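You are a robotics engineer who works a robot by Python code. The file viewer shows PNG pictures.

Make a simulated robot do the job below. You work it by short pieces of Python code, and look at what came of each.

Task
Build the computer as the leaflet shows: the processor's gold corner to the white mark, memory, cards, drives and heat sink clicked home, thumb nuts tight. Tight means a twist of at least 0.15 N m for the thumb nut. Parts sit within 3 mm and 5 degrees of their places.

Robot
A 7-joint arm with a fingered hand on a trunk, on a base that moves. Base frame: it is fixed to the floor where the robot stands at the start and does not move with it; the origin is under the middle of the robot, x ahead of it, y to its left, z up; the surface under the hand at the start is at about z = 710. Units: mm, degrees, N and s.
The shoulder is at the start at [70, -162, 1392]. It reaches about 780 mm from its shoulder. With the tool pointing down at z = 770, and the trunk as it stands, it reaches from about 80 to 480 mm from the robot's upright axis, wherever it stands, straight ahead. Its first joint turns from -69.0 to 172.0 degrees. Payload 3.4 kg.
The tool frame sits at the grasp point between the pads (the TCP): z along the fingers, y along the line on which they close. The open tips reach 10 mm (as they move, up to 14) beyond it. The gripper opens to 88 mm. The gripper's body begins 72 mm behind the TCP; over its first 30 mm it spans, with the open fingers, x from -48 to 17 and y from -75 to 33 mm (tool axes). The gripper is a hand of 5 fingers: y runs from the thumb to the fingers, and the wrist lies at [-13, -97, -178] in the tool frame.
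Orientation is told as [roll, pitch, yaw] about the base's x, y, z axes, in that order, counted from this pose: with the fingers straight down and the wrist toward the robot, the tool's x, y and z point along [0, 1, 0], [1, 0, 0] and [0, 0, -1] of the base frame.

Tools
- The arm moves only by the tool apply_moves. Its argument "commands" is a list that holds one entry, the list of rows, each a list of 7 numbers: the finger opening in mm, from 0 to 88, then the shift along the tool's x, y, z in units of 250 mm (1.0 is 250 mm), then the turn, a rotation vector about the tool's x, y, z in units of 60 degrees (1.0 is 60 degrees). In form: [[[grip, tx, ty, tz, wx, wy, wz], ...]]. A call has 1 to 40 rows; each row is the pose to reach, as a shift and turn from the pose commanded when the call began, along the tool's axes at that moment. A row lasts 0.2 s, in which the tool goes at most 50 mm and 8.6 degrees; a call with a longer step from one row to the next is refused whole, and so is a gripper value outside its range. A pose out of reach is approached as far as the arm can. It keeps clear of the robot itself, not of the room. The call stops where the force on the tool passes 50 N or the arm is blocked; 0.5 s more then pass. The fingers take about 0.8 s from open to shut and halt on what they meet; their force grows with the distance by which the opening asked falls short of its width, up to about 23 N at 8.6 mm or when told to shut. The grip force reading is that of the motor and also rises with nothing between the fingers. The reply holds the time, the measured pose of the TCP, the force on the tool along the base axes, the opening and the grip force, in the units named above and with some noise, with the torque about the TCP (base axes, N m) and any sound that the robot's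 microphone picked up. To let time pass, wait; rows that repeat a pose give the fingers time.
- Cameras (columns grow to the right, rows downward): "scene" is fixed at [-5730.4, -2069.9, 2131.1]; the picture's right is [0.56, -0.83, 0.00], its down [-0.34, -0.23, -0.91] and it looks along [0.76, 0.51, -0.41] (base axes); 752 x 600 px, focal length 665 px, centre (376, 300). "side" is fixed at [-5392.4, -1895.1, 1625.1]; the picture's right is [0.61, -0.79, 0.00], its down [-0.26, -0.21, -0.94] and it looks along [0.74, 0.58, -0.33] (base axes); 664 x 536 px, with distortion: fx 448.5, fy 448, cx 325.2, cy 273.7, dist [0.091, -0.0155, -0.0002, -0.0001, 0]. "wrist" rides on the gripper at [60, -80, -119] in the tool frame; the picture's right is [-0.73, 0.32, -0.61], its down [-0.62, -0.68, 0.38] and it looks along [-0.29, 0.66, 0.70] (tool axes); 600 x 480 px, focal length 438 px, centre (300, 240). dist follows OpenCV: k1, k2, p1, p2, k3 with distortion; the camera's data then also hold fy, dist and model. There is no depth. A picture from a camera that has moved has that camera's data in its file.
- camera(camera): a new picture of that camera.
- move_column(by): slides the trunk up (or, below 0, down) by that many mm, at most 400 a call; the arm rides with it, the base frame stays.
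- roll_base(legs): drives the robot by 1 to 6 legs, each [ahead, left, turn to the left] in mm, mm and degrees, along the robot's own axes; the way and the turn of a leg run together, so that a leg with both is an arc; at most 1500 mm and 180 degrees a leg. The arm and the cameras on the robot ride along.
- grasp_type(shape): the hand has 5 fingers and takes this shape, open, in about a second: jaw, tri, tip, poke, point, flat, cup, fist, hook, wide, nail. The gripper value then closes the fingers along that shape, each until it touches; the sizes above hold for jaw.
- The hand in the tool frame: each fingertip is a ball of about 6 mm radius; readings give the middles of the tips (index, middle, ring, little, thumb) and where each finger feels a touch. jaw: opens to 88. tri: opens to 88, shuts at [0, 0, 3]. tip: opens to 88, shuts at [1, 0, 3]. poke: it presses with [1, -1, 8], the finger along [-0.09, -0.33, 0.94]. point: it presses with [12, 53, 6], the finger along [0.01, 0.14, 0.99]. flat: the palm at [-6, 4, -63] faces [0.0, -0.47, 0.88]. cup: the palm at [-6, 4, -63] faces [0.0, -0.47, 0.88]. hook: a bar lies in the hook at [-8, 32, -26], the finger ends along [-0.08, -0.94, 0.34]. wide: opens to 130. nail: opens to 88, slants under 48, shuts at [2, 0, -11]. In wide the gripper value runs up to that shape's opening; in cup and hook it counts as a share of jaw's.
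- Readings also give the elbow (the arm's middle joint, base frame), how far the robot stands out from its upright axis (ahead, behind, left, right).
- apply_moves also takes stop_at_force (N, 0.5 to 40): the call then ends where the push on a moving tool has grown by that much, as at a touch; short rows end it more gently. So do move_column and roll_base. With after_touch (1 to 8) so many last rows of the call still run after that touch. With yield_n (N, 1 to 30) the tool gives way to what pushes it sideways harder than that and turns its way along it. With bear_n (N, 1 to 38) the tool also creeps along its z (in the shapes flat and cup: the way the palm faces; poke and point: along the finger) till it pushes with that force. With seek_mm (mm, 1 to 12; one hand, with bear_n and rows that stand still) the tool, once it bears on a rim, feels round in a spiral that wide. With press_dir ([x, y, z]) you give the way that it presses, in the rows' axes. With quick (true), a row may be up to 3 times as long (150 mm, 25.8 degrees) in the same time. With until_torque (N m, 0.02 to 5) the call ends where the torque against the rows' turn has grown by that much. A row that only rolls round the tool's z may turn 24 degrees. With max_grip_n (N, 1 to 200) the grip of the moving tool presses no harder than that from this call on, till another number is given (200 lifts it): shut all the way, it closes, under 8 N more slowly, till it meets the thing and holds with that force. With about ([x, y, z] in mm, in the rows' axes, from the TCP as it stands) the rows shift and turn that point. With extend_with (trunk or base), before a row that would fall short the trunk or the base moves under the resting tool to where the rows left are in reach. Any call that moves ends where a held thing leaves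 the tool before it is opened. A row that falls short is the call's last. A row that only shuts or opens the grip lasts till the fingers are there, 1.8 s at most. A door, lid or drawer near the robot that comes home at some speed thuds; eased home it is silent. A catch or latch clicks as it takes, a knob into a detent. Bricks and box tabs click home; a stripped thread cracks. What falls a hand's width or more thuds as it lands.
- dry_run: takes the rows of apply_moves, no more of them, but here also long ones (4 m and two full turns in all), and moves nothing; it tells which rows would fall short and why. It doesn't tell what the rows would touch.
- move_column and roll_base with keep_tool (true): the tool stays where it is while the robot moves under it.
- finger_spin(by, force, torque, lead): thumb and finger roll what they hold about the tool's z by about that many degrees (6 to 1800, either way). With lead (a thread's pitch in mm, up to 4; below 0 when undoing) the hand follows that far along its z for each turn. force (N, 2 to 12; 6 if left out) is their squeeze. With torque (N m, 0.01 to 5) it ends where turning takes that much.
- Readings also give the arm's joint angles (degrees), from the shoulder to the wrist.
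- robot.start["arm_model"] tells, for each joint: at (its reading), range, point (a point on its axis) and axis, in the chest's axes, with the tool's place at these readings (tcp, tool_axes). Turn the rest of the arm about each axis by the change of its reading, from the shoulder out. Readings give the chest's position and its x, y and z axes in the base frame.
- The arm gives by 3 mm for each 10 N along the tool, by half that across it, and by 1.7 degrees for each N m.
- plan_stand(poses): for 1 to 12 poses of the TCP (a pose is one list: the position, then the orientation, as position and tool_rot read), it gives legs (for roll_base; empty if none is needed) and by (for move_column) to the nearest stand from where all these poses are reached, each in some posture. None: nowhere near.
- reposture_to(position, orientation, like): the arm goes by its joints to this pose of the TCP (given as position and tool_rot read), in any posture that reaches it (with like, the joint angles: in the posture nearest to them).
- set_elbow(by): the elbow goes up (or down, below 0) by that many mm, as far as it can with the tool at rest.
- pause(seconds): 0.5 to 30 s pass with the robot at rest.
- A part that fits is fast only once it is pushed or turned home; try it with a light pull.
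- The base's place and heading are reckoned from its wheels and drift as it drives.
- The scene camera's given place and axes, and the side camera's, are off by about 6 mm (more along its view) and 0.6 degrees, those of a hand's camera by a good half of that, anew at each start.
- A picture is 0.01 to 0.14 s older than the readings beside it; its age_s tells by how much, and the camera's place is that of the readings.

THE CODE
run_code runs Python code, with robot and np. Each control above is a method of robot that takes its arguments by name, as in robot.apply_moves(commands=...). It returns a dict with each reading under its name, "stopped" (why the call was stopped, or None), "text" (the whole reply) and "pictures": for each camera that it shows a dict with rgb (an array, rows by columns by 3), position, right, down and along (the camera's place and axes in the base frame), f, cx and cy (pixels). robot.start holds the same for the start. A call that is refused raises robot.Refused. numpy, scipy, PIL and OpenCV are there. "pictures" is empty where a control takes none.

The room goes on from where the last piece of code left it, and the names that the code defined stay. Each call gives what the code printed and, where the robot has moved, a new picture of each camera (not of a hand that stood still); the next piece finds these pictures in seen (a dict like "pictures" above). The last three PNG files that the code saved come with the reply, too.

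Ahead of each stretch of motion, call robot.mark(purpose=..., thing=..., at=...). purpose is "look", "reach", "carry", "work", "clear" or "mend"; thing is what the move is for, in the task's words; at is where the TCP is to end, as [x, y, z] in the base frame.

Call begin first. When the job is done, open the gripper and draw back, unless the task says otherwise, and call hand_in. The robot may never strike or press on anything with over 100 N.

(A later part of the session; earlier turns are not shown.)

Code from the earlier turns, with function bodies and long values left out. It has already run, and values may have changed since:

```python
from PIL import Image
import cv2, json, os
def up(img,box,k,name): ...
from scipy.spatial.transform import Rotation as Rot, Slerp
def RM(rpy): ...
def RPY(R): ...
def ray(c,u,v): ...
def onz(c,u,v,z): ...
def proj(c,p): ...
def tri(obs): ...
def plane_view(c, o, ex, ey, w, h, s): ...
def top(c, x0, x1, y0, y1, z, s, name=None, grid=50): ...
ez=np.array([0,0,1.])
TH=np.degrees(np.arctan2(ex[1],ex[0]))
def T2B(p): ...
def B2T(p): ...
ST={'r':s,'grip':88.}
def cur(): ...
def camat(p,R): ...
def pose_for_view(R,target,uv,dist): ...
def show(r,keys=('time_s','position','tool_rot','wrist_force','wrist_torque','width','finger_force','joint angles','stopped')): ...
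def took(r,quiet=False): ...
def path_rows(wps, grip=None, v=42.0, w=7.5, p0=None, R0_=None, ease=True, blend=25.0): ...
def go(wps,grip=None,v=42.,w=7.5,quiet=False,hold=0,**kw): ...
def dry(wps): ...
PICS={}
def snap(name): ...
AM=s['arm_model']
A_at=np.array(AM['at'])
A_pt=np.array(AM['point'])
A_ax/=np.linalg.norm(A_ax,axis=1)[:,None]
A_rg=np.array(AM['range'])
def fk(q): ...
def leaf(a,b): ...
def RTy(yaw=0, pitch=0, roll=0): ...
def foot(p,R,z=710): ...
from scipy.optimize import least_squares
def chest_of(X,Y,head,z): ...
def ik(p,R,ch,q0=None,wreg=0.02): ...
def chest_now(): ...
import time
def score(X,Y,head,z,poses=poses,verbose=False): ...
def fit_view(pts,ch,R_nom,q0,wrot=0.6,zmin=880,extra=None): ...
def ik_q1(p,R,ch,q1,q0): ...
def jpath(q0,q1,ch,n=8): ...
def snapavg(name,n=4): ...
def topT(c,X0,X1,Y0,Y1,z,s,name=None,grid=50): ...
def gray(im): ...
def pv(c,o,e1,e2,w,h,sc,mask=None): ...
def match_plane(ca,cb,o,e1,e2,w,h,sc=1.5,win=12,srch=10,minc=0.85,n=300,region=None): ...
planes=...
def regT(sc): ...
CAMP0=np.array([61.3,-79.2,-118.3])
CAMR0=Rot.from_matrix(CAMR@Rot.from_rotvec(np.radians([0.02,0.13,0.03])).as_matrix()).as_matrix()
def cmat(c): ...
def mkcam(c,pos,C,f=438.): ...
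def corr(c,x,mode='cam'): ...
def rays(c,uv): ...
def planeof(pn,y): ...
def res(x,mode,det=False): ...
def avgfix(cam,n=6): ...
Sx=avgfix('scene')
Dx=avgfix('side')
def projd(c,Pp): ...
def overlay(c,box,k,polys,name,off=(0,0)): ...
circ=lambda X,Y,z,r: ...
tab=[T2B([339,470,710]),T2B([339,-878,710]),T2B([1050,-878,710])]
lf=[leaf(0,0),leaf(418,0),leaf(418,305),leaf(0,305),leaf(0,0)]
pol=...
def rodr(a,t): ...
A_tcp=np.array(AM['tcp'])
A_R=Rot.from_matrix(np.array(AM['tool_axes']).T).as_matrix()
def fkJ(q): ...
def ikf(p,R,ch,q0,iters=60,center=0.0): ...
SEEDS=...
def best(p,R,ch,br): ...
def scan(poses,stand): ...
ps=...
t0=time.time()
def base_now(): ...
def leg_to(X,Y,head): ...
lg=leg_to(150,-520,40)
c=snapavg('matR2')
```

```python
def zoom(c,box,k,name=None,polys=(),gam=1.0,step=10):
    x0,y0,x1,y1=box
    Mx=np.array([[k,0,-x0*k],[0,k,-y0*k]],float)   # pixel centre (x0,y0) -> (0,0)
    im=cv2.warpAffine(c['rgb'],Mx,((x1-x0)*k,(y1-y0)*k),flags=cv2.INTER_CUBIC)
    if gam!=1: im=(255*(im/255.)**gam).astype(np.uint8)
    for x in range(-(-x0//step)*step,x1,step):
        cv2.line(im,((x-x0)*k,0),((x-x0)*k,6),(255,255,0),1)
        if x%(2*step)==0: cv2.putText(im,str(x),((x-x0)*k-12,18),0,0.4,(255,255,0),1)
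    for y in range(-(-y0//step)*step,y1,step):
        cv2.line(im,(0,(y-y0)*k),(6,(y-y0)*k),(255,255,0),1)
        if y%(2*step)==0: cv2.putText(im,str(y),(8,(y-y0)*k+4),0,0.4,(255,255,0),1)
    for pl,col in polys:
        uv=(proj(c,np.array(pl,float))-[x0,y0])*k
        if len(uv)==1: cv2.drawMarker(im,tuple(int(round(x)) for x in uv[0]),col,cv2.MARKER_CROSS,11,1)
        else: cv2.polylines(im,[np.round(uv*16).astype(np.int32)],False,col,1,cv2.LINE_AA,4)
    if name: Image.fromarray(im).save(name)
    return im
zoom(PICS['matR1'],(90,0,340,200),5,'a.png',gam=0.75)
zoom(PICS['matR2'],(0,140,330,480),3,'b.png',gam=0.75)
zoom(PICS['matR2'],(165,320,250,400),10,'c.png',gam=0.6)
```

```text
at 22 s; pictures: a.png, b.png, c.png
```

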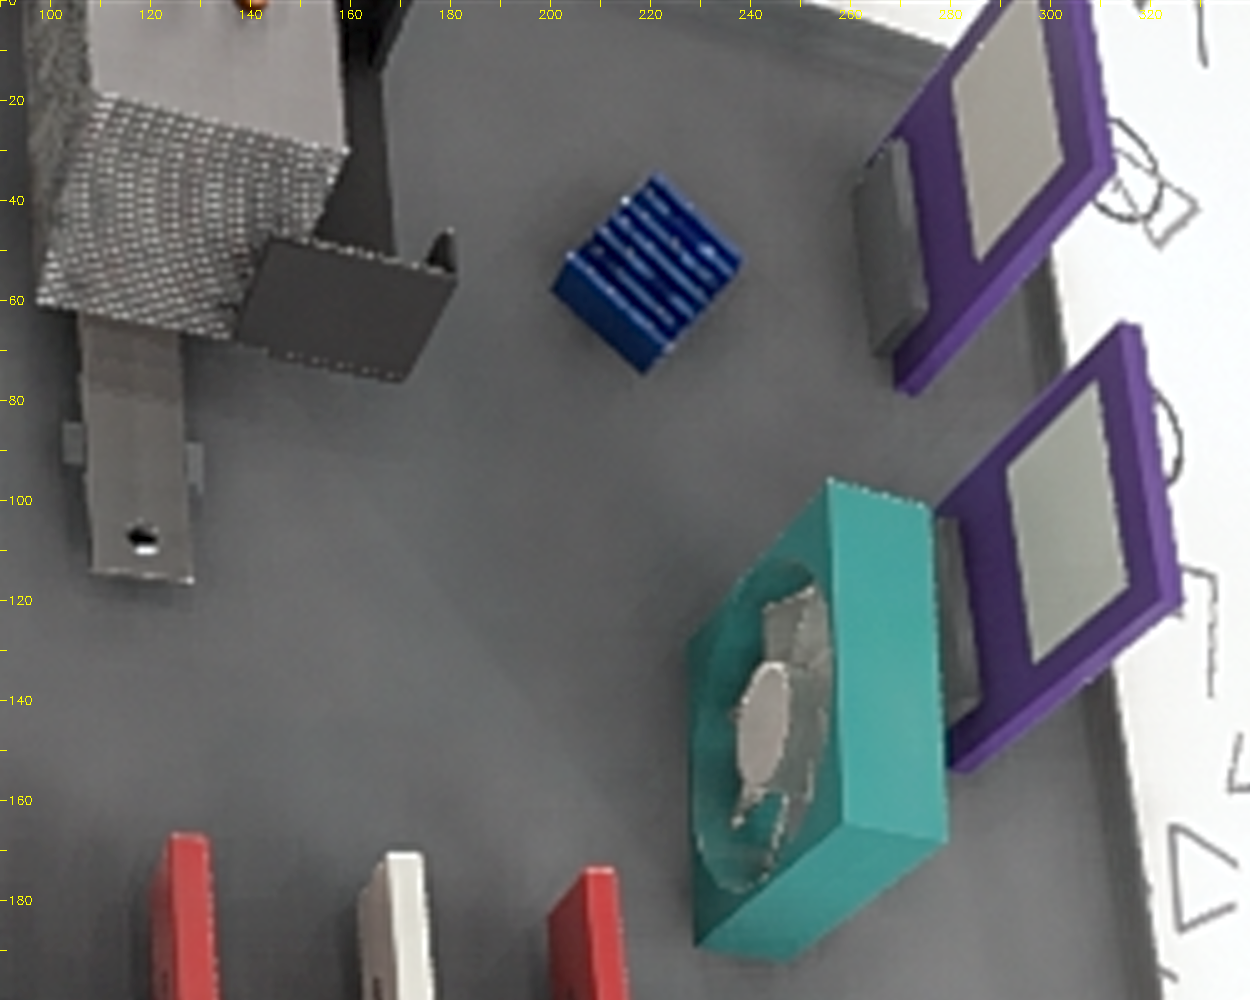

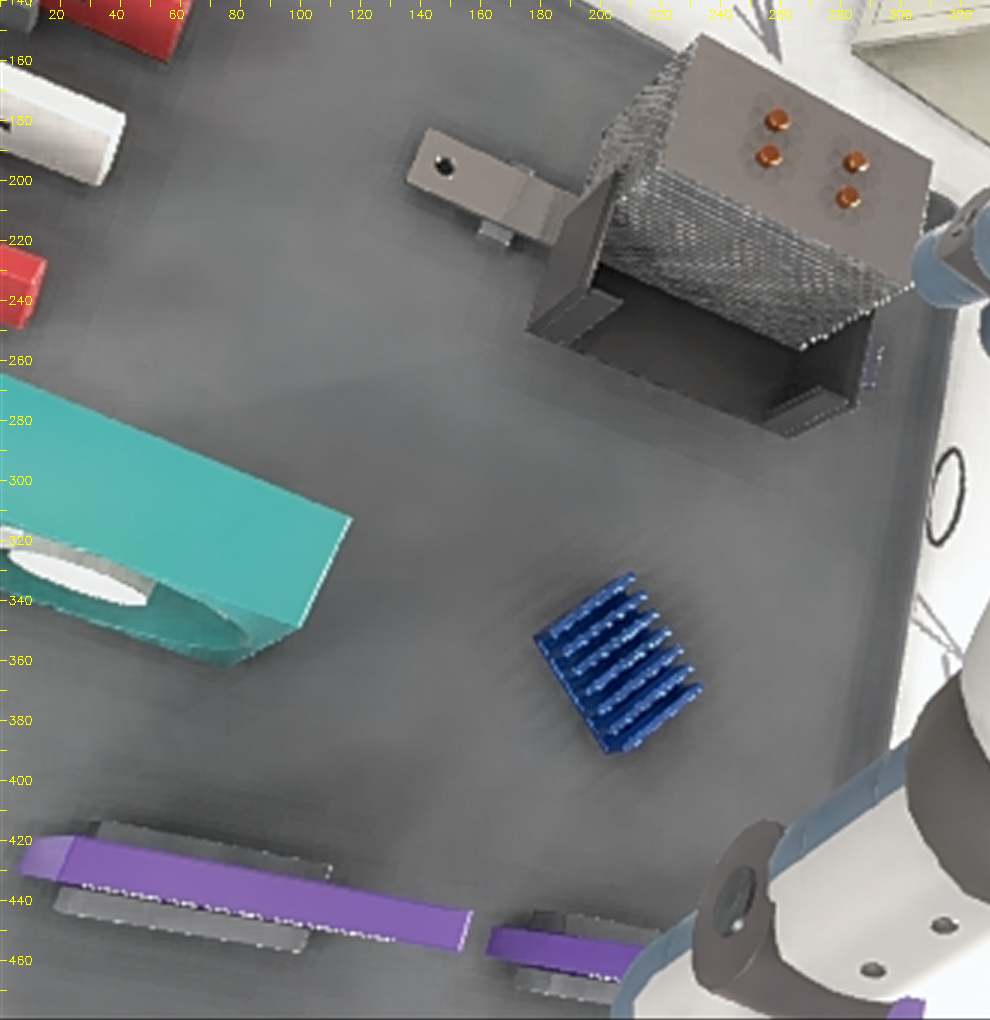

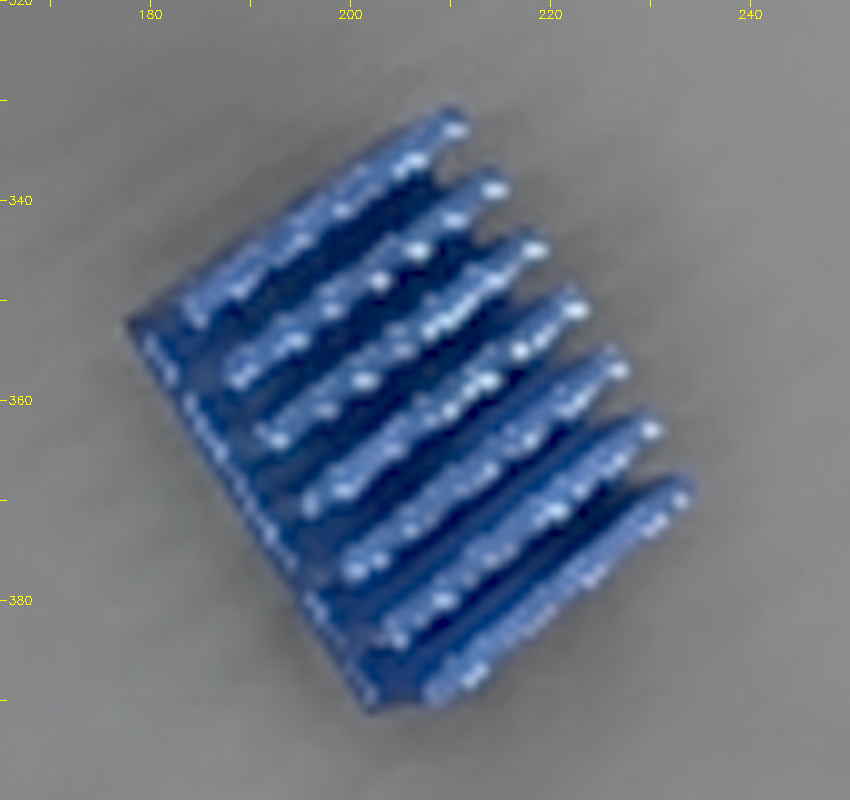

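```python
XM=np.array([-0.5,-2.0,-2.0,0.02,0.35,0.12])   # provisional mount correction
def cc(name): return corr(PICS[name],XM,'cam')
def moved(c,d,piv=None):
    Rz=Rot.from_euler('z',d[2],degrees=True).as_matrix(); piv=c['position'] if piv is None else piv
    return mkcam(c,piv+Rz@(c['position']-piv)+T2B([d[0],d[1],0]),Rz@cmat(c))
a=cc('matR1');b=cc('matR2')
mm=[]
for nm in('start','leafR'):
    for pn in('leaf','table'):
        x=match_plane(cc(nm),b,*planes[pn],srch=24,region=regT(1.5) if pn=='table' else None,minc=0.75); 
        if x: print(nm,pn,len(x),np.median([B2T(k[3]-k[2]) for k in x],0).round(1))
        mm+=[(cc(nm),k[0],k[1]) for k in x]
pr={'hs_hole':((118.5,107.6),(148.3,195.3)),'hs_barL':((108,114),(143,182.3)),'hs_barR':((128.7,116.2),(135.3,199.6)),'hs_topL':((109.5,18.4),(233.6,151.3)),'hs_topR':((159.6,29.6),(221,195.3)),
'hold_top':((181.4,55.3),(196,235.6)),'hold_bot':((170.6,76.4),(175.6,250)),'fanL':((255.6,95.6),(117.3,312.6)),'fanR':((276.4,101.6),(100.3,349)),
'd1farL':((313.6,64.4),(157.6,443.7)),'d1nearL':((322,120),(24.3,418.7)),'d2nearL':((308.8,32),(164.6,449)),
'b1':((203.6,50.6),(209.8,330.4)),'b2':((221,34.2),(234.8,368.4)),'b3':((238.6,51),(208.6,390.8)),'b4':((221.5,70),(183.4,350)),'b4low':((218.8,75),(177.4,352.2)),'mem4':((207.5,173.5),(15.3,225.6)),'mem3':((167.5,170.6),(41.6,177.3))}
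def rs(d):
    bb=moved(b,d); out=[]
    for c1,u1,u2 in mm[::2]+[(a,*v) for v in pr.values()]:
        out+=np.ravel(tri2([(c1,*u1),(bb,*u2)])[1]).tolist()
    return np.array(out)
def tri2(obs):
    A=np.zeros((3,3));b_=np.zeros(3)
    for c,u,v in obs:
        d=ray(c,u,v);M_=np.eye(3)-np.outer(d,d);A+=M_;b_+=M_@c['position']
    p=np.linalg.solve(A,b_); return p,[proj(c,p)-[u,v] for c,u,v in obs]
o=least_squares(rs,np.zeros(3),loss='soft_l1',f_scale=0.3); print(o.x,np.median(np.abs(o.fun)))
bb=moved(b,o.x)
for k,v in pr.items():
    p,e=tri2([(a,*v[0]),(bb,*v[1])]); print(k,B2T(p).round(1),np.round(e[0],1))
```

```text
start leaf 110 [-1.9 11.5 -3. ]
start table 26 [-2.  -0.3  0. ]
leafR leaf 117 [-2.1 11.5 -3.3]
leafR table 3 [-2.6  0.   0. ]
[ 1.75628479 -2.79185388 -0.1999993 ] 0.07388428232540178
hs_hole [ 687.5 -548.8  718.3] [-0.2 -0.3]
hs_barL [ 678.1 -539.   717.2] [-0.2 -0.5]
hs_barR [ 679.5 -559.4  719. ] [-0.1 -0.2]
hs_topL [ 722.  -523.8  807.4] [-0.2 -0.8]
hs_topR [ 726.8 -567.6  807.6] [-0.  -0.1]
hold_top [ 726.8 -596.1  782.1] [-0.3 -0.9]
hold_bot [ 725.5 -596.5  742.9] [-0.1 -0.3]
fanL [ 698.3 -676.5  789.3] [0.1 0.3]
fanR [ 698.2 -701.8  790.1] [-0.1 -0.2]
d1farL [ 748.4 -743.3  808.4] [-0.1 -0.3]
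d1nearL [ 677.1 -749.7  809.1] [0.3 0.5]
d2nearL [ 761.6 -735.9  822.1] [ 5.3 13.4]
b1 [ 786.8 -641.4  723.4] [0.1 0.3]
b2 [ 820.5 -664.1  722.9] [-0.1 -0.5]
b3 [ 804.8 -689.   721.4] [0.1 0.2]
b4 [ 770.8 -665.6  719.9] [-0.1 -0.3]
b4low [ 770.2 -666.4  709.2] [-0.  -0.1]
mem4 [ 616.6 -637.3  746.8] [0. 0.]
mem3 [ 612.6 -594.7  745.9] [0.  0.1]
at 22 s; pictures: none, as the robot has not moved
```

```python
ch=chest_now()
BLUE=np.array([794,-662,722.]); Rb=RTy(-34)
for z in (722,850):
    o=best(T2B([794,-662,z]),Rb,ch,'-'); print(o)
qB=o[0]
for q1 in (20,40,55):
    q,e=ik_q1(T2B([794,-662,850]),Rb,ch,q1,qB); print(q.round(),round(e,2),B2T(ch[0]+ch[1]@fk(q)[2][3]).round())
jpath(ST['r']['joint angles'],qB,ch)
print(best(T2B([445,-189,725]),RTy(90),ch,'-'))
c=PICS['matR2']; p,R=cur()
tips=np.array(ST['r']['fingertips'])
def tool_cam(x=np.zeros(6)):
    C=CAMR0@Rot.from_rotvec(np.radians(x[3:])).as_matrix(); pos=CAMP0+CAMR0@x[:3]
    return dict(position=pos,right=C[:,0],down=C[:,1],along=C[:,2],f=438.,cx=300.,cy=240.)
def ball(c,p,r):
    d=np.asarray(p)-c['position']; n=d/np.linalg.norm(d); a=np.cross(n,[0.3,0.2,1]);a/=np.linalg.norm(a);b=np.cross(n,a)
    return [p+r*(a*np.cos(t)+b*np.sin(t)) for t in np.linspace(0,2*np.pi,30)]
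tc=tool_cam(); tc['rgb']=PICS['leafR']['rgb']
zoom(tc,(290,180,420,290),8,'a.png',polys=[(ball(tc,t,6),(255,0,0)) for t in tips[:4]])
```

```text
(array([ 20.62814764,  65.97378736, -48.18348837,  75.63440375,
        29.52636529, -60.6759769 , 100.22126122]), np.float64(3.06111178766429e-13), np.float64(20.324023095550707), array([ 528.22521172, -756.65991123, 1033.84925849]))
(array([ 40.48257114,  82.956719  , -62.08236178,  94.40172714,
        43.22280547, -70.97501373,  99.58006368]), np.float64(1.2710574864626038e-13), np.float64(10.024986269052334), array([ 533.88954324, -791.09722217, 1123.88299177]))
[ 20.  80. -38.  94.  41. -74.  96.] 0.0 [ 528. -794. 1106.]
[ 40.  83. -62.  94.  43. -71. 100.] 0.0 [ 534. -791. 1124.]
[ 55.  84. -78.  94.  44. -70. 101.] 0.0 [ 537. -789. 1132.]
[ 723. -699.  963.] [-0.  6. 55.] elbow [ 469. -852. 1175.]
[ 763. -632.  983.] [ -4. -11.  50.] elbow [ 480. -844. 1176.]
[ 802. -586. 1009.] [ -4. -25.  40.] elbow [ 491. -836. 1174.]
[ 840. -565. 1027.] [  1. -35.  24.] elbow [ 501. -827. 1170.]
[ 872. -566. 1027.] [ 10. -39.   4.] elbow [ 510. -819. 1164.]
[ 892. -584. 1002.] [ 18. -34. -17.] elbow [ 518. -811. 1156.]
[ 888. -610.  957.] [ 19. -25. -34.] elbow [ 525. -804. 1147.]
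[ 856. -639.  901.] [ 12. -12. -46.] elbow [ 530. -797. 1136.]
[ 794. -662.  850.] [  0.   0. -57.] elbow [ 534. -791. 1124.]
(array([ 48.38252674,  24.53654402, -86.42294525,  93.84201697,
        32.48397939, -45.76006206,  31.25390044]), np.float64(7.105427357601002e-14), np.float64(35.23993794285906), array([ 532.77008989, -528.41028264,  969.72732644]))
at 22 s; pictures: a.png
```

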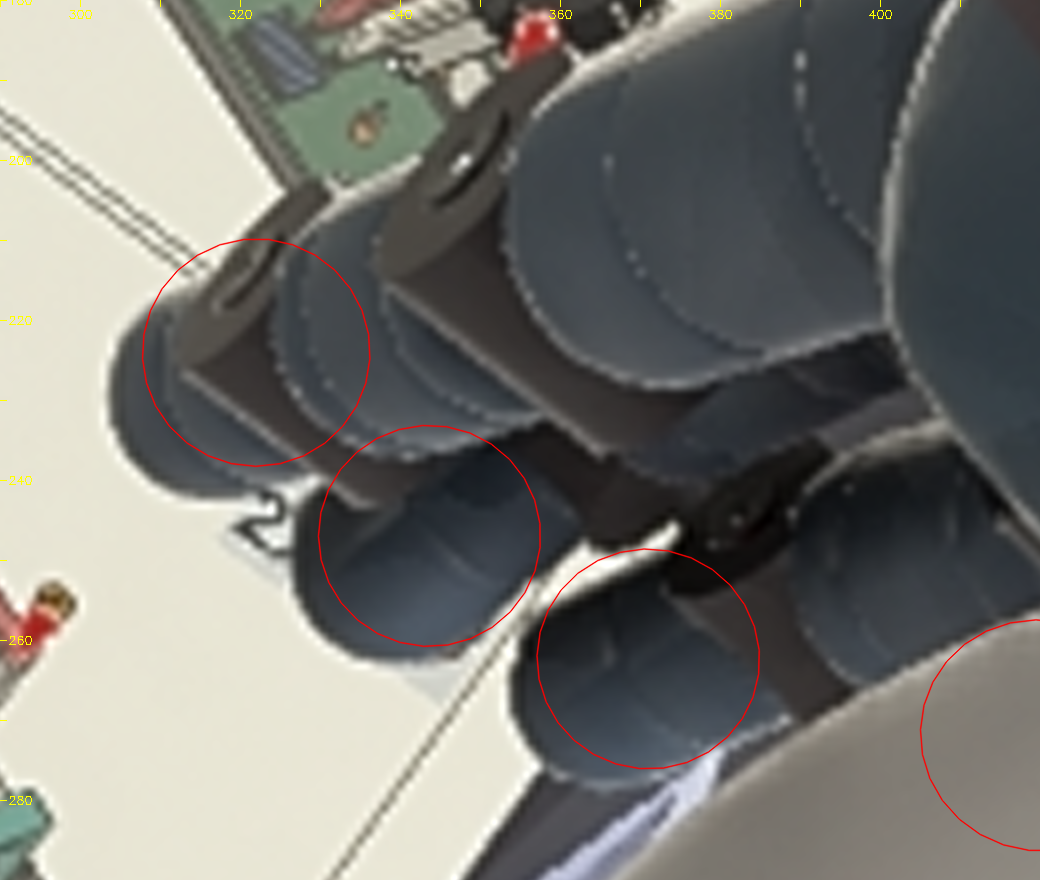

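```python
robot.mark(purpose='reach',thing='chipset heat sink (blue)',at=T2B([794,-662,722]).tolist())
r=took(robot.grasp_type(shape='tri')); print(r['fingertips'])
FT=[]
def logtips(name):
    FT.append((name,np.array(ST['r']['fingertips']),ST['r']['shape'],ST['r']['width']))
pB=T2B([794,-662,845])
q,e=ik_q1(pB,Rb,ch,45,qB)
took(robot.reposture_to(position=pB.tolist(),orientation=RPY(Rb).tolist(),like=q.tolist()))
print(B2T(ST['r']['position']))
c=snapavg('blue1'); logtips('blue1')
zoom(c,(0,240,330,480),4,'a.png',gam=0.7)
```

```text
{'time_s': 22.8, 'position': [386.2, -934.8, 960.6], 'tool_rot': [-0.1, 5.8, 55.4], 'wrist_force': [-0.8, -0.3, -0.2], 'wrist_torque': [-0.01, -0.03, -0.01], 'width': 86.4, 'finger_force': 0.0, 'joint angles': [76.7, 102.5, -83.5, 84.8, -58.9, 67.7, 116.6], 'stopped': None}
[[7.1, 49.0, 2.3], [-7.5, 50.0, 3.0], [-20.9, -5.2, -42.5], [-30.7, -6.8, -46.6], [-0.2, -49.3, 1.4]]
{'time_s': 25.8, 'position': [464.6, -922.9, 845.5], 'tool_rot': [0.0, 0.2, -57.7], 'wrist_force': [0.4, -0.3, 0.3], 'wrist_torque': [-0.01, 0.01, 0.0], 'width': 86.4, 'finger_force': 0.1, 'joint angles': [47.5, 83.0, -70.3, 95.1, 43.4, -70.9, 101.5], 'stopped': None}
[ 793.71467967 -661.52443437  845.5       ]
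at 26 s; pictures: scene, wrist, side, a.png
```

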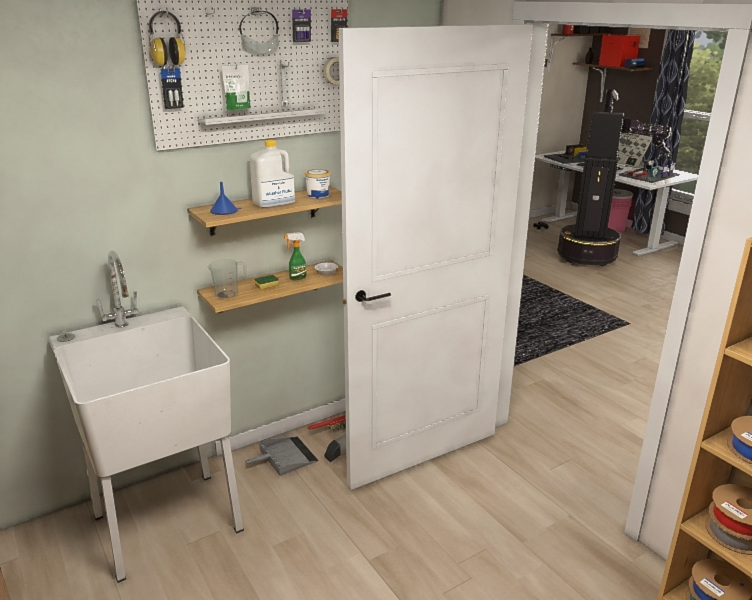

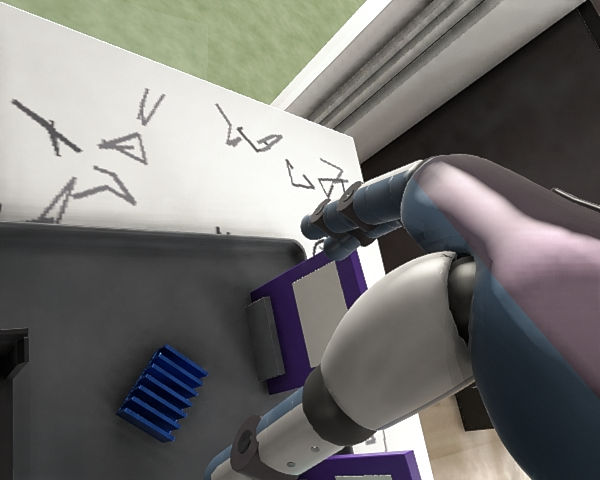

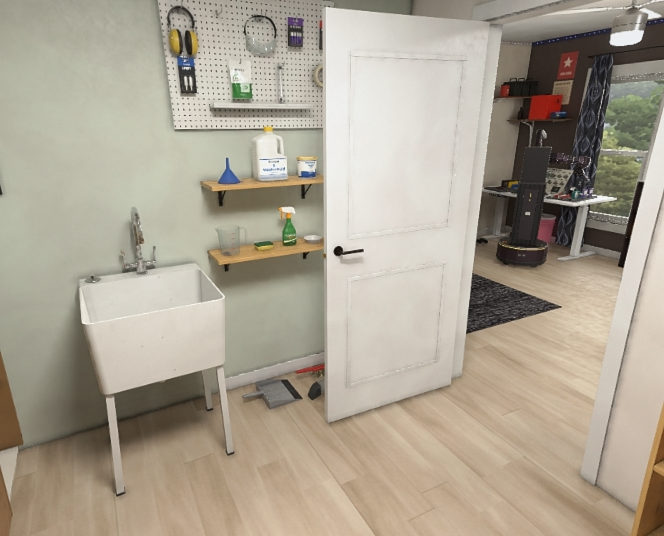

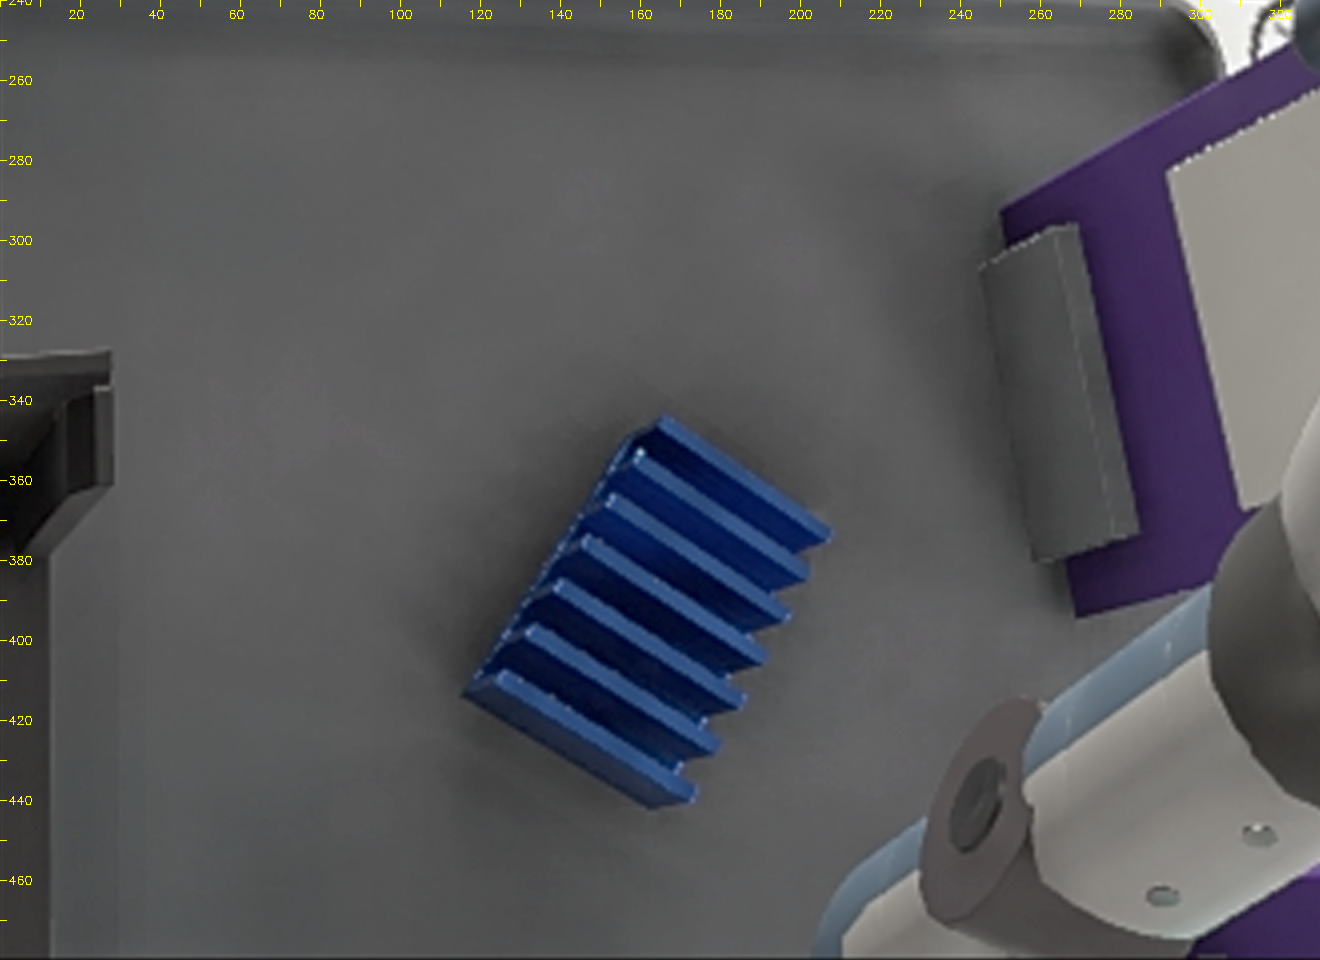

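```python
XT=np.zeros(6)
def ct(c,x=None):
    if isinstance(c,str): c=PICS[c]
    return corr(c,XT if x is None else x,'tcp')
def boxpts(cx,cy,z0,yaw,L,W,H,idx):
    a=np.radians(yaw);u=np.array([np.cos(a),np.sin(a),0]);v=np.array([-np.sin(a),np.cos(a),0])
    return np.array([T2B(np.array([cx,cy,z0])+u*i*L/2+v*j*W/2+ez*k*H) for i,j,k in idx])
def boxlines(cx,cy,z0,yaw,L,W,H,col=(255,0,0)):
    sq=[(-1,-1),(1,-1),(1,1),(-1,1),(-1,-1)]; f=lambda idx:(boxpts(cx,cy,z0,yaw,L,W,H,idx),col)
    return [f([(i,j,k) for i,j in sq]) for k in(0,1)]+[f([(i,j,0),(i,j,1)]) for i,j in sq[:4]]
def fitbox(obs,x0,fix=()):
    # obs: list of (cam,{(i,j,k):(u,v)}); x=(cx,cy,z0,yaw,L,W,H)
    x0=np.array(x0,float); fr=[i for i in range(7) if i not in fix]
    def f(y):
        x=x0.copy();x[fr]=y; return np.concatenate([(proj(c,boxpts(*x,list(d)))-np.array(list(d.values()))).ravel() for c,d in obs])
    o=least_squares(f,x0[fr]); x=x0.copy();x[fr]=o.x; print(x.round(2),'rms',np.sqrt(np.mean(o.fun**2)).round(2)); return x
ob1={(1,1,1):(166.3,343.8),(1,-1,1):(208.5,373.3),(-1,-1,1):(173.3,440.6),(-1,1,1):(123.5,409.8),(-1,1,0):(115.5,413.3),(-1,-1,0):(162.5,442.3)}
ob2={(1,1,1):(234.8,368.4),(1,-1,1):(208.6,390.8),(-1,-1,1):(183.4,350),(-1,1,1):(209.8,330.4),(-1,-1,0):(177.4,352.2),(1,-1,0):(201.8,391.4)}
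x0=[794,-662,711,-34,40,30,12]
fitbox([(ct('blue1'),ob1)],x0,fix=(4,)); fitbox([(ct('blue1'),ob1)],x0,fix=(2,));fitbox([(cc('blue1'),ob1)],x0,fix=(4,))
fitbox([(ct('blue1'),ob1),(ct('matR2'),ob2)],x0); fitbox([(cc('blue1'),ob1),(cc('matR2'),ob2)],x0)
c=PICS['blue1'];R=RM(c['rot']); print((R.T@(c['position']-c['tcp'])).round(2))
c=PICS['matR2'];R=RM(c['rot']); print((R.T@(c['position']-c['tcp'])).round(2))
c=PICS['board1'];R=RM(c['rot']); print((R.T@(c['position']-c['tcp'])).round(2))
c=PICS['matL1'];R=RM(c['rot']); print((R.T@(c['position']-c['tcp'])).round(2))
```

```text
[ 787.99 -666.09  710.2   -34.68   40.     30.64   13.94] rms 0.24
[ 787.91 -665.78  711.    -34.68   39.87   30.54   13.89] rms 0.24
[ 788.25 -665.41  712.43  -34.85   40.     30.61   13.79] rms 0.22
[ 788.31 -665.53  712.41  -34.22   40.2    30.2    13.33] rms 0.93
[ 788.43 -663.53  718.22  -34.33   39.92   29.82   12.94] rms 1.28
[  60.15  -80.22 -117.82]
[  59.87  -78.17 -120.22]
[  61.46  -80.09 -118.8 ]
[  59.5   -78.32 -120.27]
at 26 s; pictures: none, as the robot has not moved
```

```python
ST['grip']=88.
Rb=RTy(-34.6)
go([(T2B([788.5,-665.5,790]),Rb,64)])
r=go([(T2B([788.5,-665.5,752]),Rb,58)],stop_at_force=4); print(r['fingertips'])
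c=snapavg('blue2'); logtips('blue2')
tc=tool_cam(); tc['rgb']=c['rgb']
zoom(tc,(140,200,400,480),4,'a.png',gam=0.7,polys=[(ball(tc,t,6),(255,0,0)) for t in np.array(r['fingertips'])[[0,1,4]]])
```

```text
{'time_s': 26.6, 'position': [457.5, -925.5, 787.9], 'tool_rot': [0.0, -0.2, -57.8], 'wrist_force': [-0.3, 0.4, 0.3], 'wrist_torque': [0.0, 0.0, 0.02], 'width': 67.2, 'finger_force': 6.2, 'joint angles': [41.8, 78.8, -73.1, 90.1, 38.2, -64.6, 107.4], 'stopped': None}
   | joints allow a turn about the tool's z of: [80.0, -50.0]
   err [-0.7 -1.  -2.1]
{'time_s': 29.1, 'position': [460.3, -922.2, 754.5], 'tool_rot': [0.0, -0.1, -58.2], 'wrist_force': [-0.3, 0.2, 0.0], 'wrist_torque': [0.0, -0.01, -0.01], 'width': 59.1, 'finger_force': 0.0, 'joint angles': [39.4, 74.5, -73.7, 84.6, 36.1, -61.9, 109.4], 'stopped': None}
   | joints allow a turn about the tool's z of: [80.0, -50.0]
   err [2.1 2.3 2.5]
[[6.9, 33.3, 4.2], [-8.3, 34.5, 3.3], [-21.2, -6.2, -45.9], [-30.2, -6.4, -52.4], [0.4, -34.8, 2.4]]
at 29 s; pictures: scene, wrist, side, a.png
```

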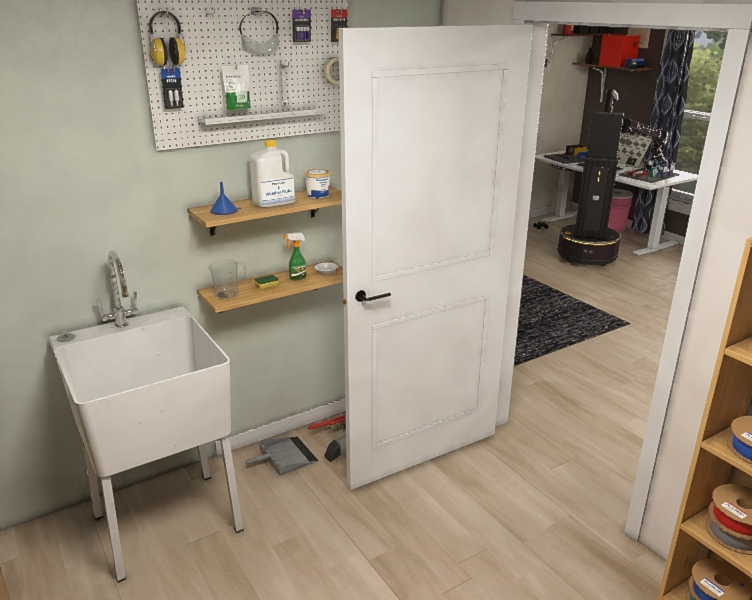

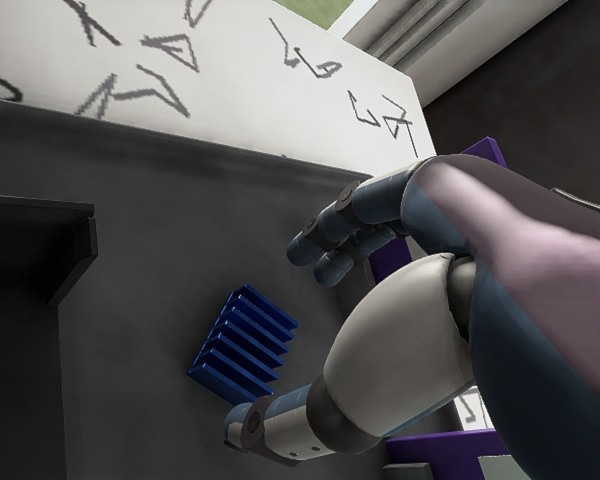

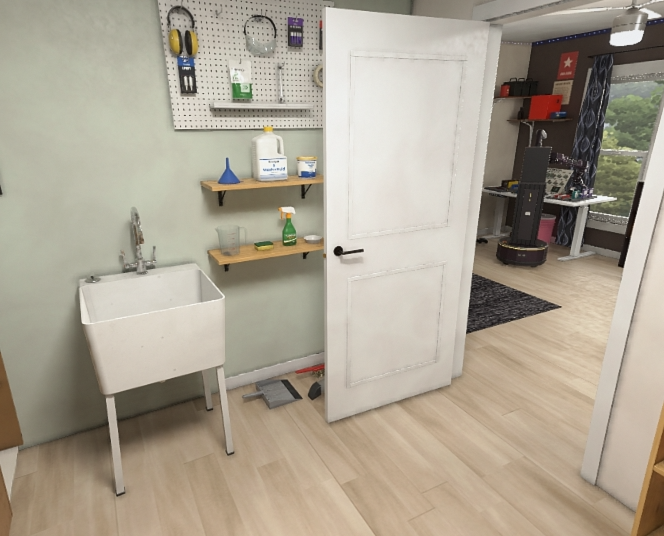

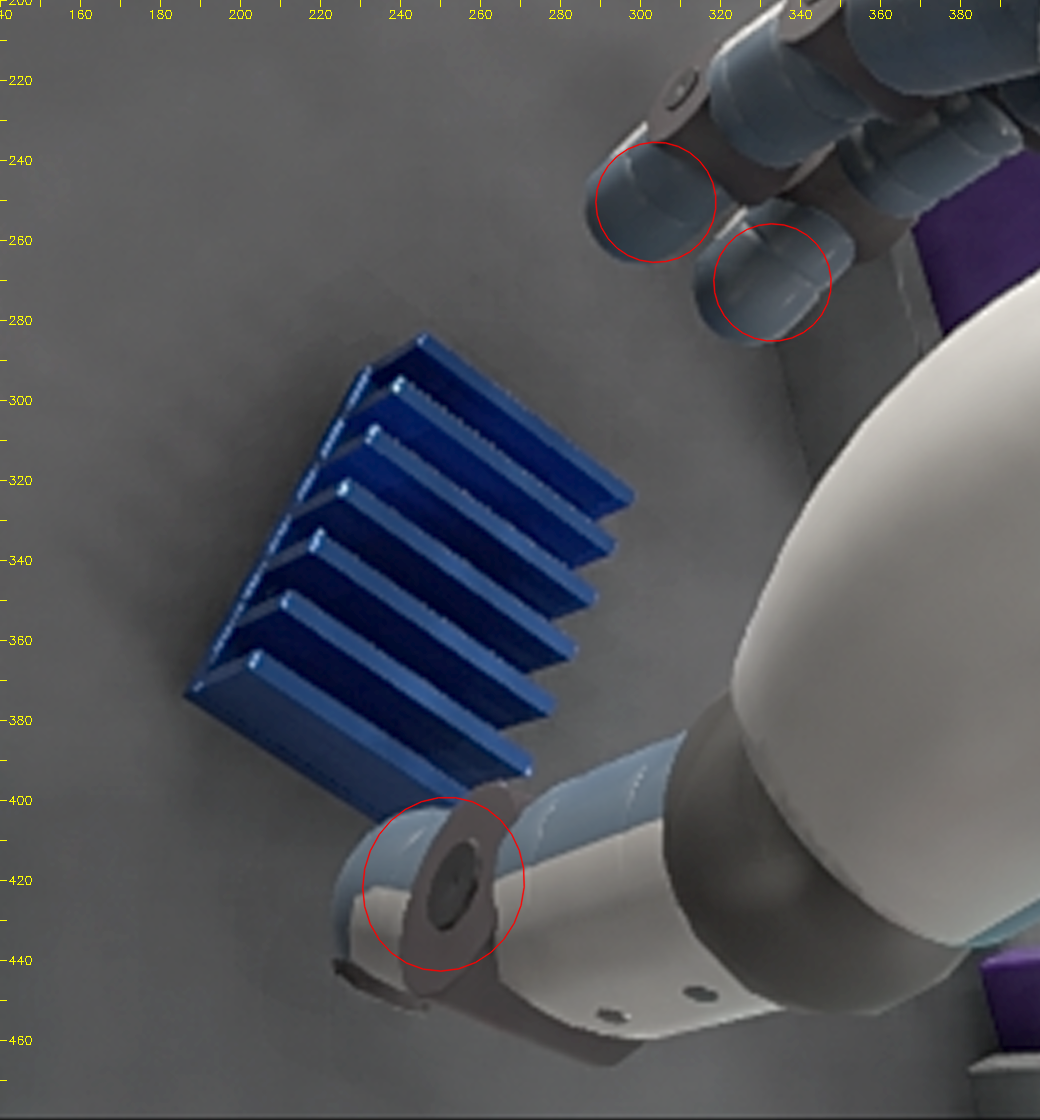

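```python
c=PICS['blue2'];R=RM(c['rot']); print((R.T@(c['position']-c['tcp'])).round(2),np.degrees(Rot.from_matrix(CAMR0.T@R.T@cmat(c)).as_rotvec()).round(2))
for k,c in PICS.items():
    R=RM(c['rot']); print(k,(R.T@(c['position']-c['tcp'])).round(2),np.degrees(Rot.from_matrix(CAMR0.T@R.T@cmat(c)).as_rotvec()).round(2),(c['position']-c['tcp']-R@np.array([60,-80,-119])).round(1))
ob3={(1,1,1):(246,283.2),(1,-1,1):(299,323.6),(-1,1,1):(202.3,366.5),(-1,1,0):(185.8,373.6)}
for f_ in(ct,cc):
    fitbox([(f_('blue1'),ob1),(f_('blue2'),ob3)],x0)
    fitbox([(f_('blue2'),ob3)],[788,-665,711,-34.6,40,30.3,13.8],fix=(4,5,6))
```

```text
[  59.98  -80.03 -119.64] [-0.03  0.01 -0.04]
matR1 [  62.05  -80.27 -118.3 ] [-0.08  0.05 -0.06] [ 1.5  1.4 -0.6]
leafR [  61.49  -79.59 -119.16] [-0.02  0.18  0.02] [0.8 1.3 0.5]
leafL [  61.68  -78.85 -118.69] [ 0.11 -0.11  0.05] [1.2 1.5 0.5]
matL1 [  59.5   -78.32 -120.27] [0.05 0.03 0.03] [1.6 0.7 1.3]
board1 [  61.46  -80.09 -118.8 ] [0.02 0.11 0.12] [-1.   1.1 -0.2]
start [  60.47  -76.9  -117.13] [-0.02 -0.13 -0.03] [ 3.1  0.5 -1.9]
matR2 [  59.87  -78.17 -120.22] [-0.04 -0.02  0.03] [1.2 1.5 1. ]
blue1 [  60.15  -80.22 -117.82] [ 0.09 -0.09  0.01] [ 0.   0.3 -1.2]
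blue2 [  59.98  -80.03 -119.64] [-0.03  0.01 -0.04] [-0.   0.   0.6]
[ 788.7  -664.89  712.63  -34.34   39.91   30.74   13.26] rms 1.4
[ 789.88 -665.51  710.45  -34.11   40.     30.3    13.8 ] rms 0.15
[ 788.13 -662.68  718.93  -34.54   39.16   29.99   13.16] rms 0.81
[ 789.41 -664.99  714.47  -34.33   40.     30.3    13.8 ] rms 0.14
at 29 s; pictures: none, as the robot has not moved
```

```python
CMD={}
def sync():
    p,R=cur(); CMD['p']=p; CMD['R']=R
sync()
def go(wps,grip=None,v=42.,w=7.5,quiet=False,hold=0,ease=True,**kw):
    rows=path_rows(wps,grip,v,w,CMD['p'],CMD['R'],ease)
    rows+=[rows[-1]]*hold
    r=robot.apply_moves(commands=[rows],**kw); ST['grip']=rows[-1][0]
    took(r,True)
    if r['stopped'] or any(k in kw for k in('bear_n','yield_n','seek_mm','extend_with')) or 'short' in r['text']: sync()
    else:
        l=np.array(rows[-1]); CMD['p']=CMD['p']+CMD['R']@l[1:4]*250; CMD['R']=CMD['R']@Rot.from_rotvec(np.radians(l[4:]*60)).as_matrix()
    if not quiet: brief(r,wps[-1][0])
    return r
def brief(r,tg=None):
    R=RM(r['tool_rot']); rp=RPY(R); 
    print(f"t={r['time_s']} T={B2T(r['position']).round(1).tolist()} rot={[round(rp[0],1),round(rp[1],1),round(rp[2]-TH,1)]} F={B2T(r['wrist_force']).round(1).tolist()} M={B2T(r['wrist_torque']).round(2).tolist()} w={r['width']} ff={r['finger_force']} q={[int(round(x)) for x in r['joint angles']]} stop={r['stopped']}"+('' if tg is None else f" err={B2T(np.array(r['position'])-tg).round(1).tolist()}"))
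    known=('time_s','position','tool_rot','wrist_force','wrist_torque','width','finger_force','shape','fingertips','joint angles','elbow','trunk travel','robot x','stands out','chest','joints allow')
    for l in r['text'].split('\n'):
        if not l.startswith(known): print('   |',l)
def grip(g,n=1,**kw):
    r=robot.apply_moves(commands=[[[float(g),0,0,0,0,0,0]]*n],**kw); ST['grip']=float(g); took(r,True); brief(r); return r
def rel(d,grip=None,dyaw=0,**kw):
    R=Rot.from_euler('z',dyaw,degrees=True).as_matrix()@CMD['R']
    return go([(CMD['p']+T2B(d),R)],grip=grip,**kw)
go([(T2B([789.9,-665.5,723.8]),RTy(-34.2),52)],v=12,stop_at_force=3)
c=snapavg('blue3'); logtips('blue3')
r=grip(0,max_grip_n=14); print(r['fingertips'])
c=snapavg('blue4'); logtips('blue4')
tc=tool_cam(); ims=[]
for k in('blue3','blue4'):
    tc['rgb']=PICS[k]['rgb']; tp=[f for f in FT if f[0]==k][0][1]
    ims.append(zoom(tc,(200,220,380,440),4,None,gam=0.6,polys=[(ball(tc,t,6),(255,0,0)) for t in tp[[0,1,4]]]))
Image.fromarray(np.hstack(ims)).save('a.png')
```

```text
t=31.2 T=[787.9, -666.4, 724.7] rot=[np.float64(0.0), np.float64(-0.1), np.float64(-34.3)] F=[-0.2, 0.2, 3.2] M=[-0.01, -0.02, 0.0] w=52.9 ff=0.0 q=[37, 71, -74, 79, 34, -58, 111] stop=stopped in row 4: the force on the tool changed by as much as was asked; the commanded pose now lies on the row's line, as far along as the tool got err=[-2.0, -0.9, 0.9]
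   | touch: [[11.2, 34.7, 9.9], [-10.5, 30.8, 10.5], -, -, [3.0, -36.1, 10.3]]
   | stopped in row 4: the force on the tool changed by as much as was asked; the commanded pose now lies on the row's line, as far along as the tool got
t=31.9 T=[787.7, -666.3, 724.9] rot=[np.float64(0.0), np.float64(0.0), np.float64(-34.3)] F=[-0.2, 0.1, 2.5] M=[0.05, 0.03, 0.05] w=39.7 ff=0.0 q=[37, 71, -74, 79, 34, -58, 111] stop=None
   | mean force: [0.19, 0.06, 2.47]
   | touch: [-, [-10.8, 23.9, 10.5], -, -, [2.5, -31.3, 8.9]]
[[7.9, 24.2, 2.8], [-7.3, 24.7, 2.9], [-20.8, -6.0, -47.5], [-31.5, -5.8, -52.3], [0.0, -27.9, 3.2]]
at 32 s; pictures: scene, wrist, side, a.png
```

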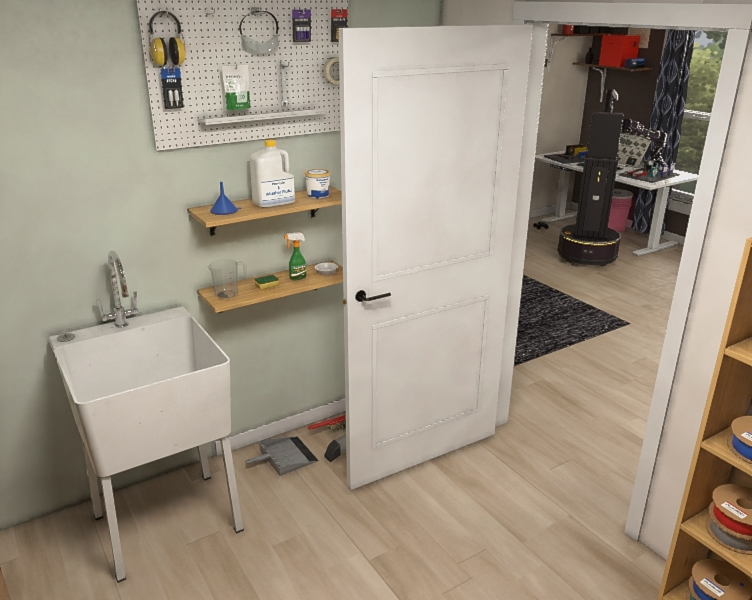

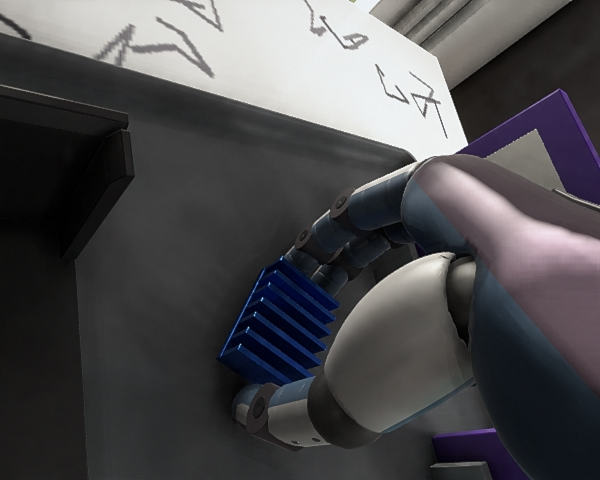

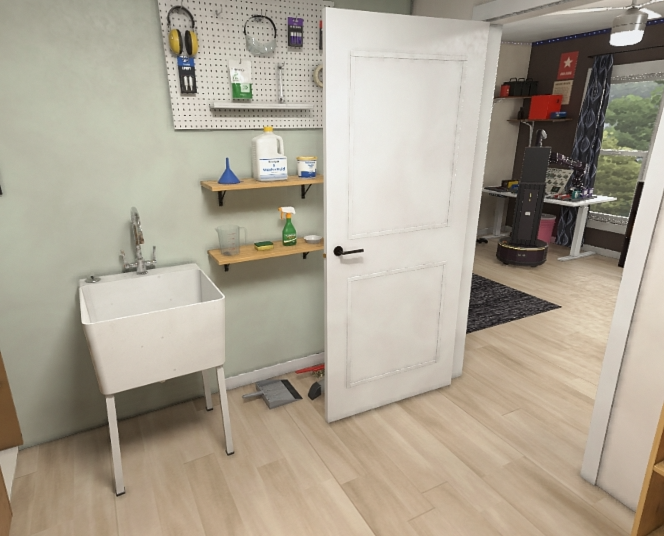

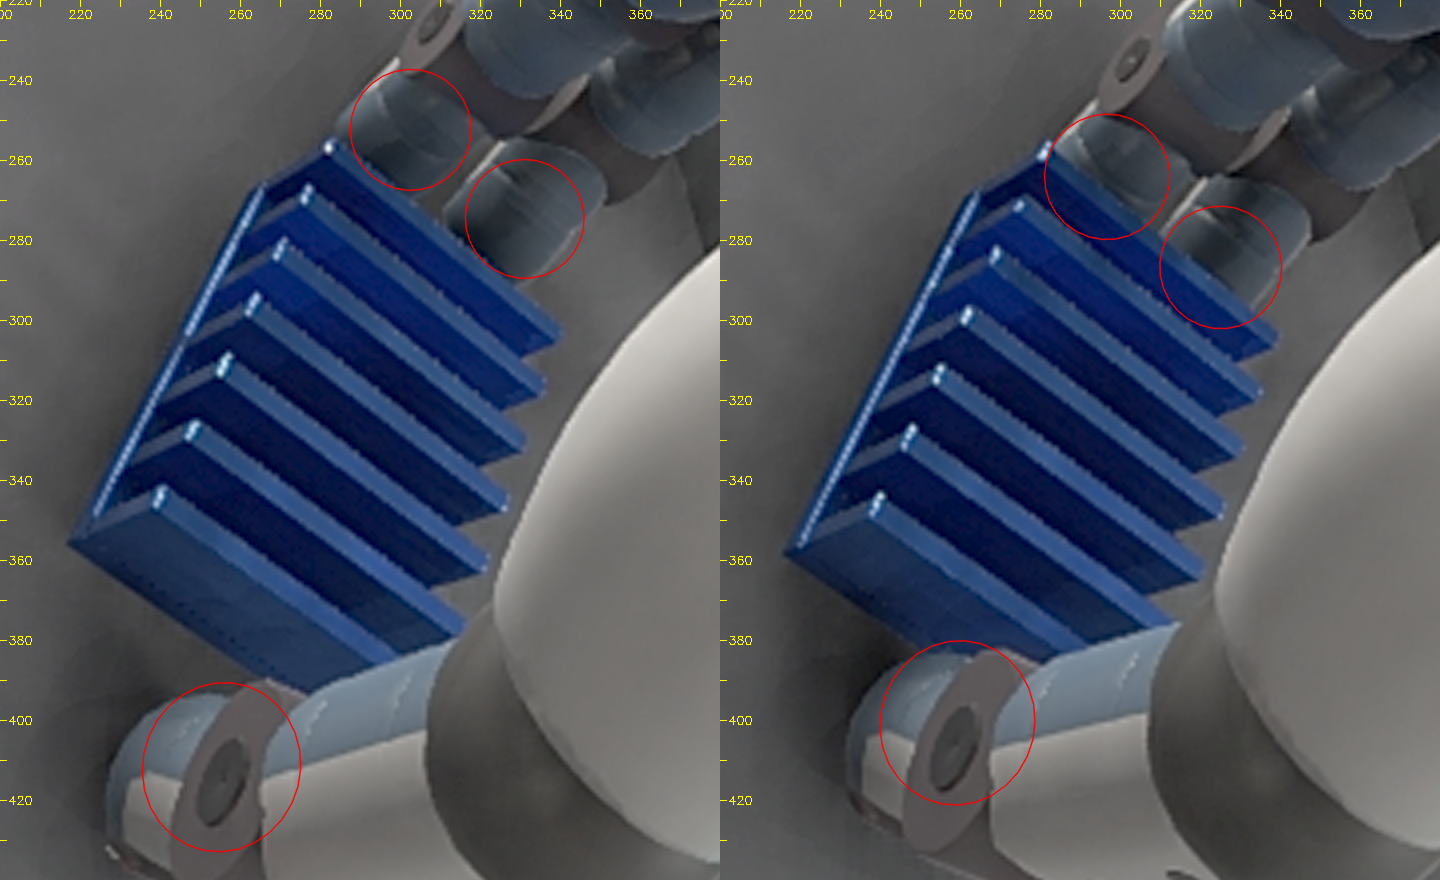

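```python
def brief(r,tg=None):
    R=RM(r['tool_rot']); rp=RPY(R)-[0,0,TH]
    print(f"t={r['time_s']} T={B2T(r['position']).round(1).tolist()} rot={rp.round(1).tolist()} F={B2T(r['wrist_force']).round(1).tolist()} M={B2T(r['wrist_torque']).round(2).tolist()} w={r['width']} ff={r['finger_force']} q={[int(round(x)) for x in r['joint angles']]}"+('' if tg is None else f" err={B2T(np.array(r['position'])-tg).round(1).tolist()}"))
    known=('time_s','position','tool_rot','wrist_force','wrist_torque','width','finger_force','shape','fingertips','joint angles','elbow','trunk travel','robot x','stands out','chest','joints allow')
    for l in r['text'].split('\n'):
        if not l.startswith(known): print('   |',l[:260])
Rg=CMD['R']; d=Rg.T@np.array([0,0,3.6])/250
r=robot.apply_moves(commands=[[[45,0,0,0,0,0,0],[45,*d,0,0,0],[45,*d,0,0,0]]]); took(r,True); brief(r); CMD['p']=CMD['p']+[0,0,3.6]
r=grip(0,n=2,max_grip_n=14); print(r['fingertips'])
c=snapavg('blue4'); logtips('blue4')
zoom(c,(200,220,380,440),5,'a.png',gam=0.6)
```

```text
t=33.2 T=[789.7, -667.2, 728.0] rot=[0.0, 0.0, -34.3] F=[-0.2, -0.3, 0.2] M=[0.03, -0.03, 0.01] w=45.7 ff=0.0 q=[37, 72, -74, 80, 34, -58, 110]
t=34.3 T=[789.7, -667.2, 727.8] rot=[0.0, 0.0, -34.3] F=[0.4, 0.1, -0.1] M=[0.03, -0.02, 0.0] w=34.5 ff=13.4 q=[37, 72, -74, 80, 34, -58, 110]
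   | mean force: [-0.01, -0.14, 0.02]
   | touch: [[6.8, 19.7, 3.5], [-7.0, 19.9, 2.9], -, -, [-0.1, -19.3, 1.9]]
[[6.4, 22.1, 2.5], [-7.2, 23.5, 2.2], [-20.5, -6.2, -48.9], [-30.3, -7.0, -53.2], [-0.3, -24.4, 2.0]]
at 34 s; pictures: scene, wrist, side, a.png
```

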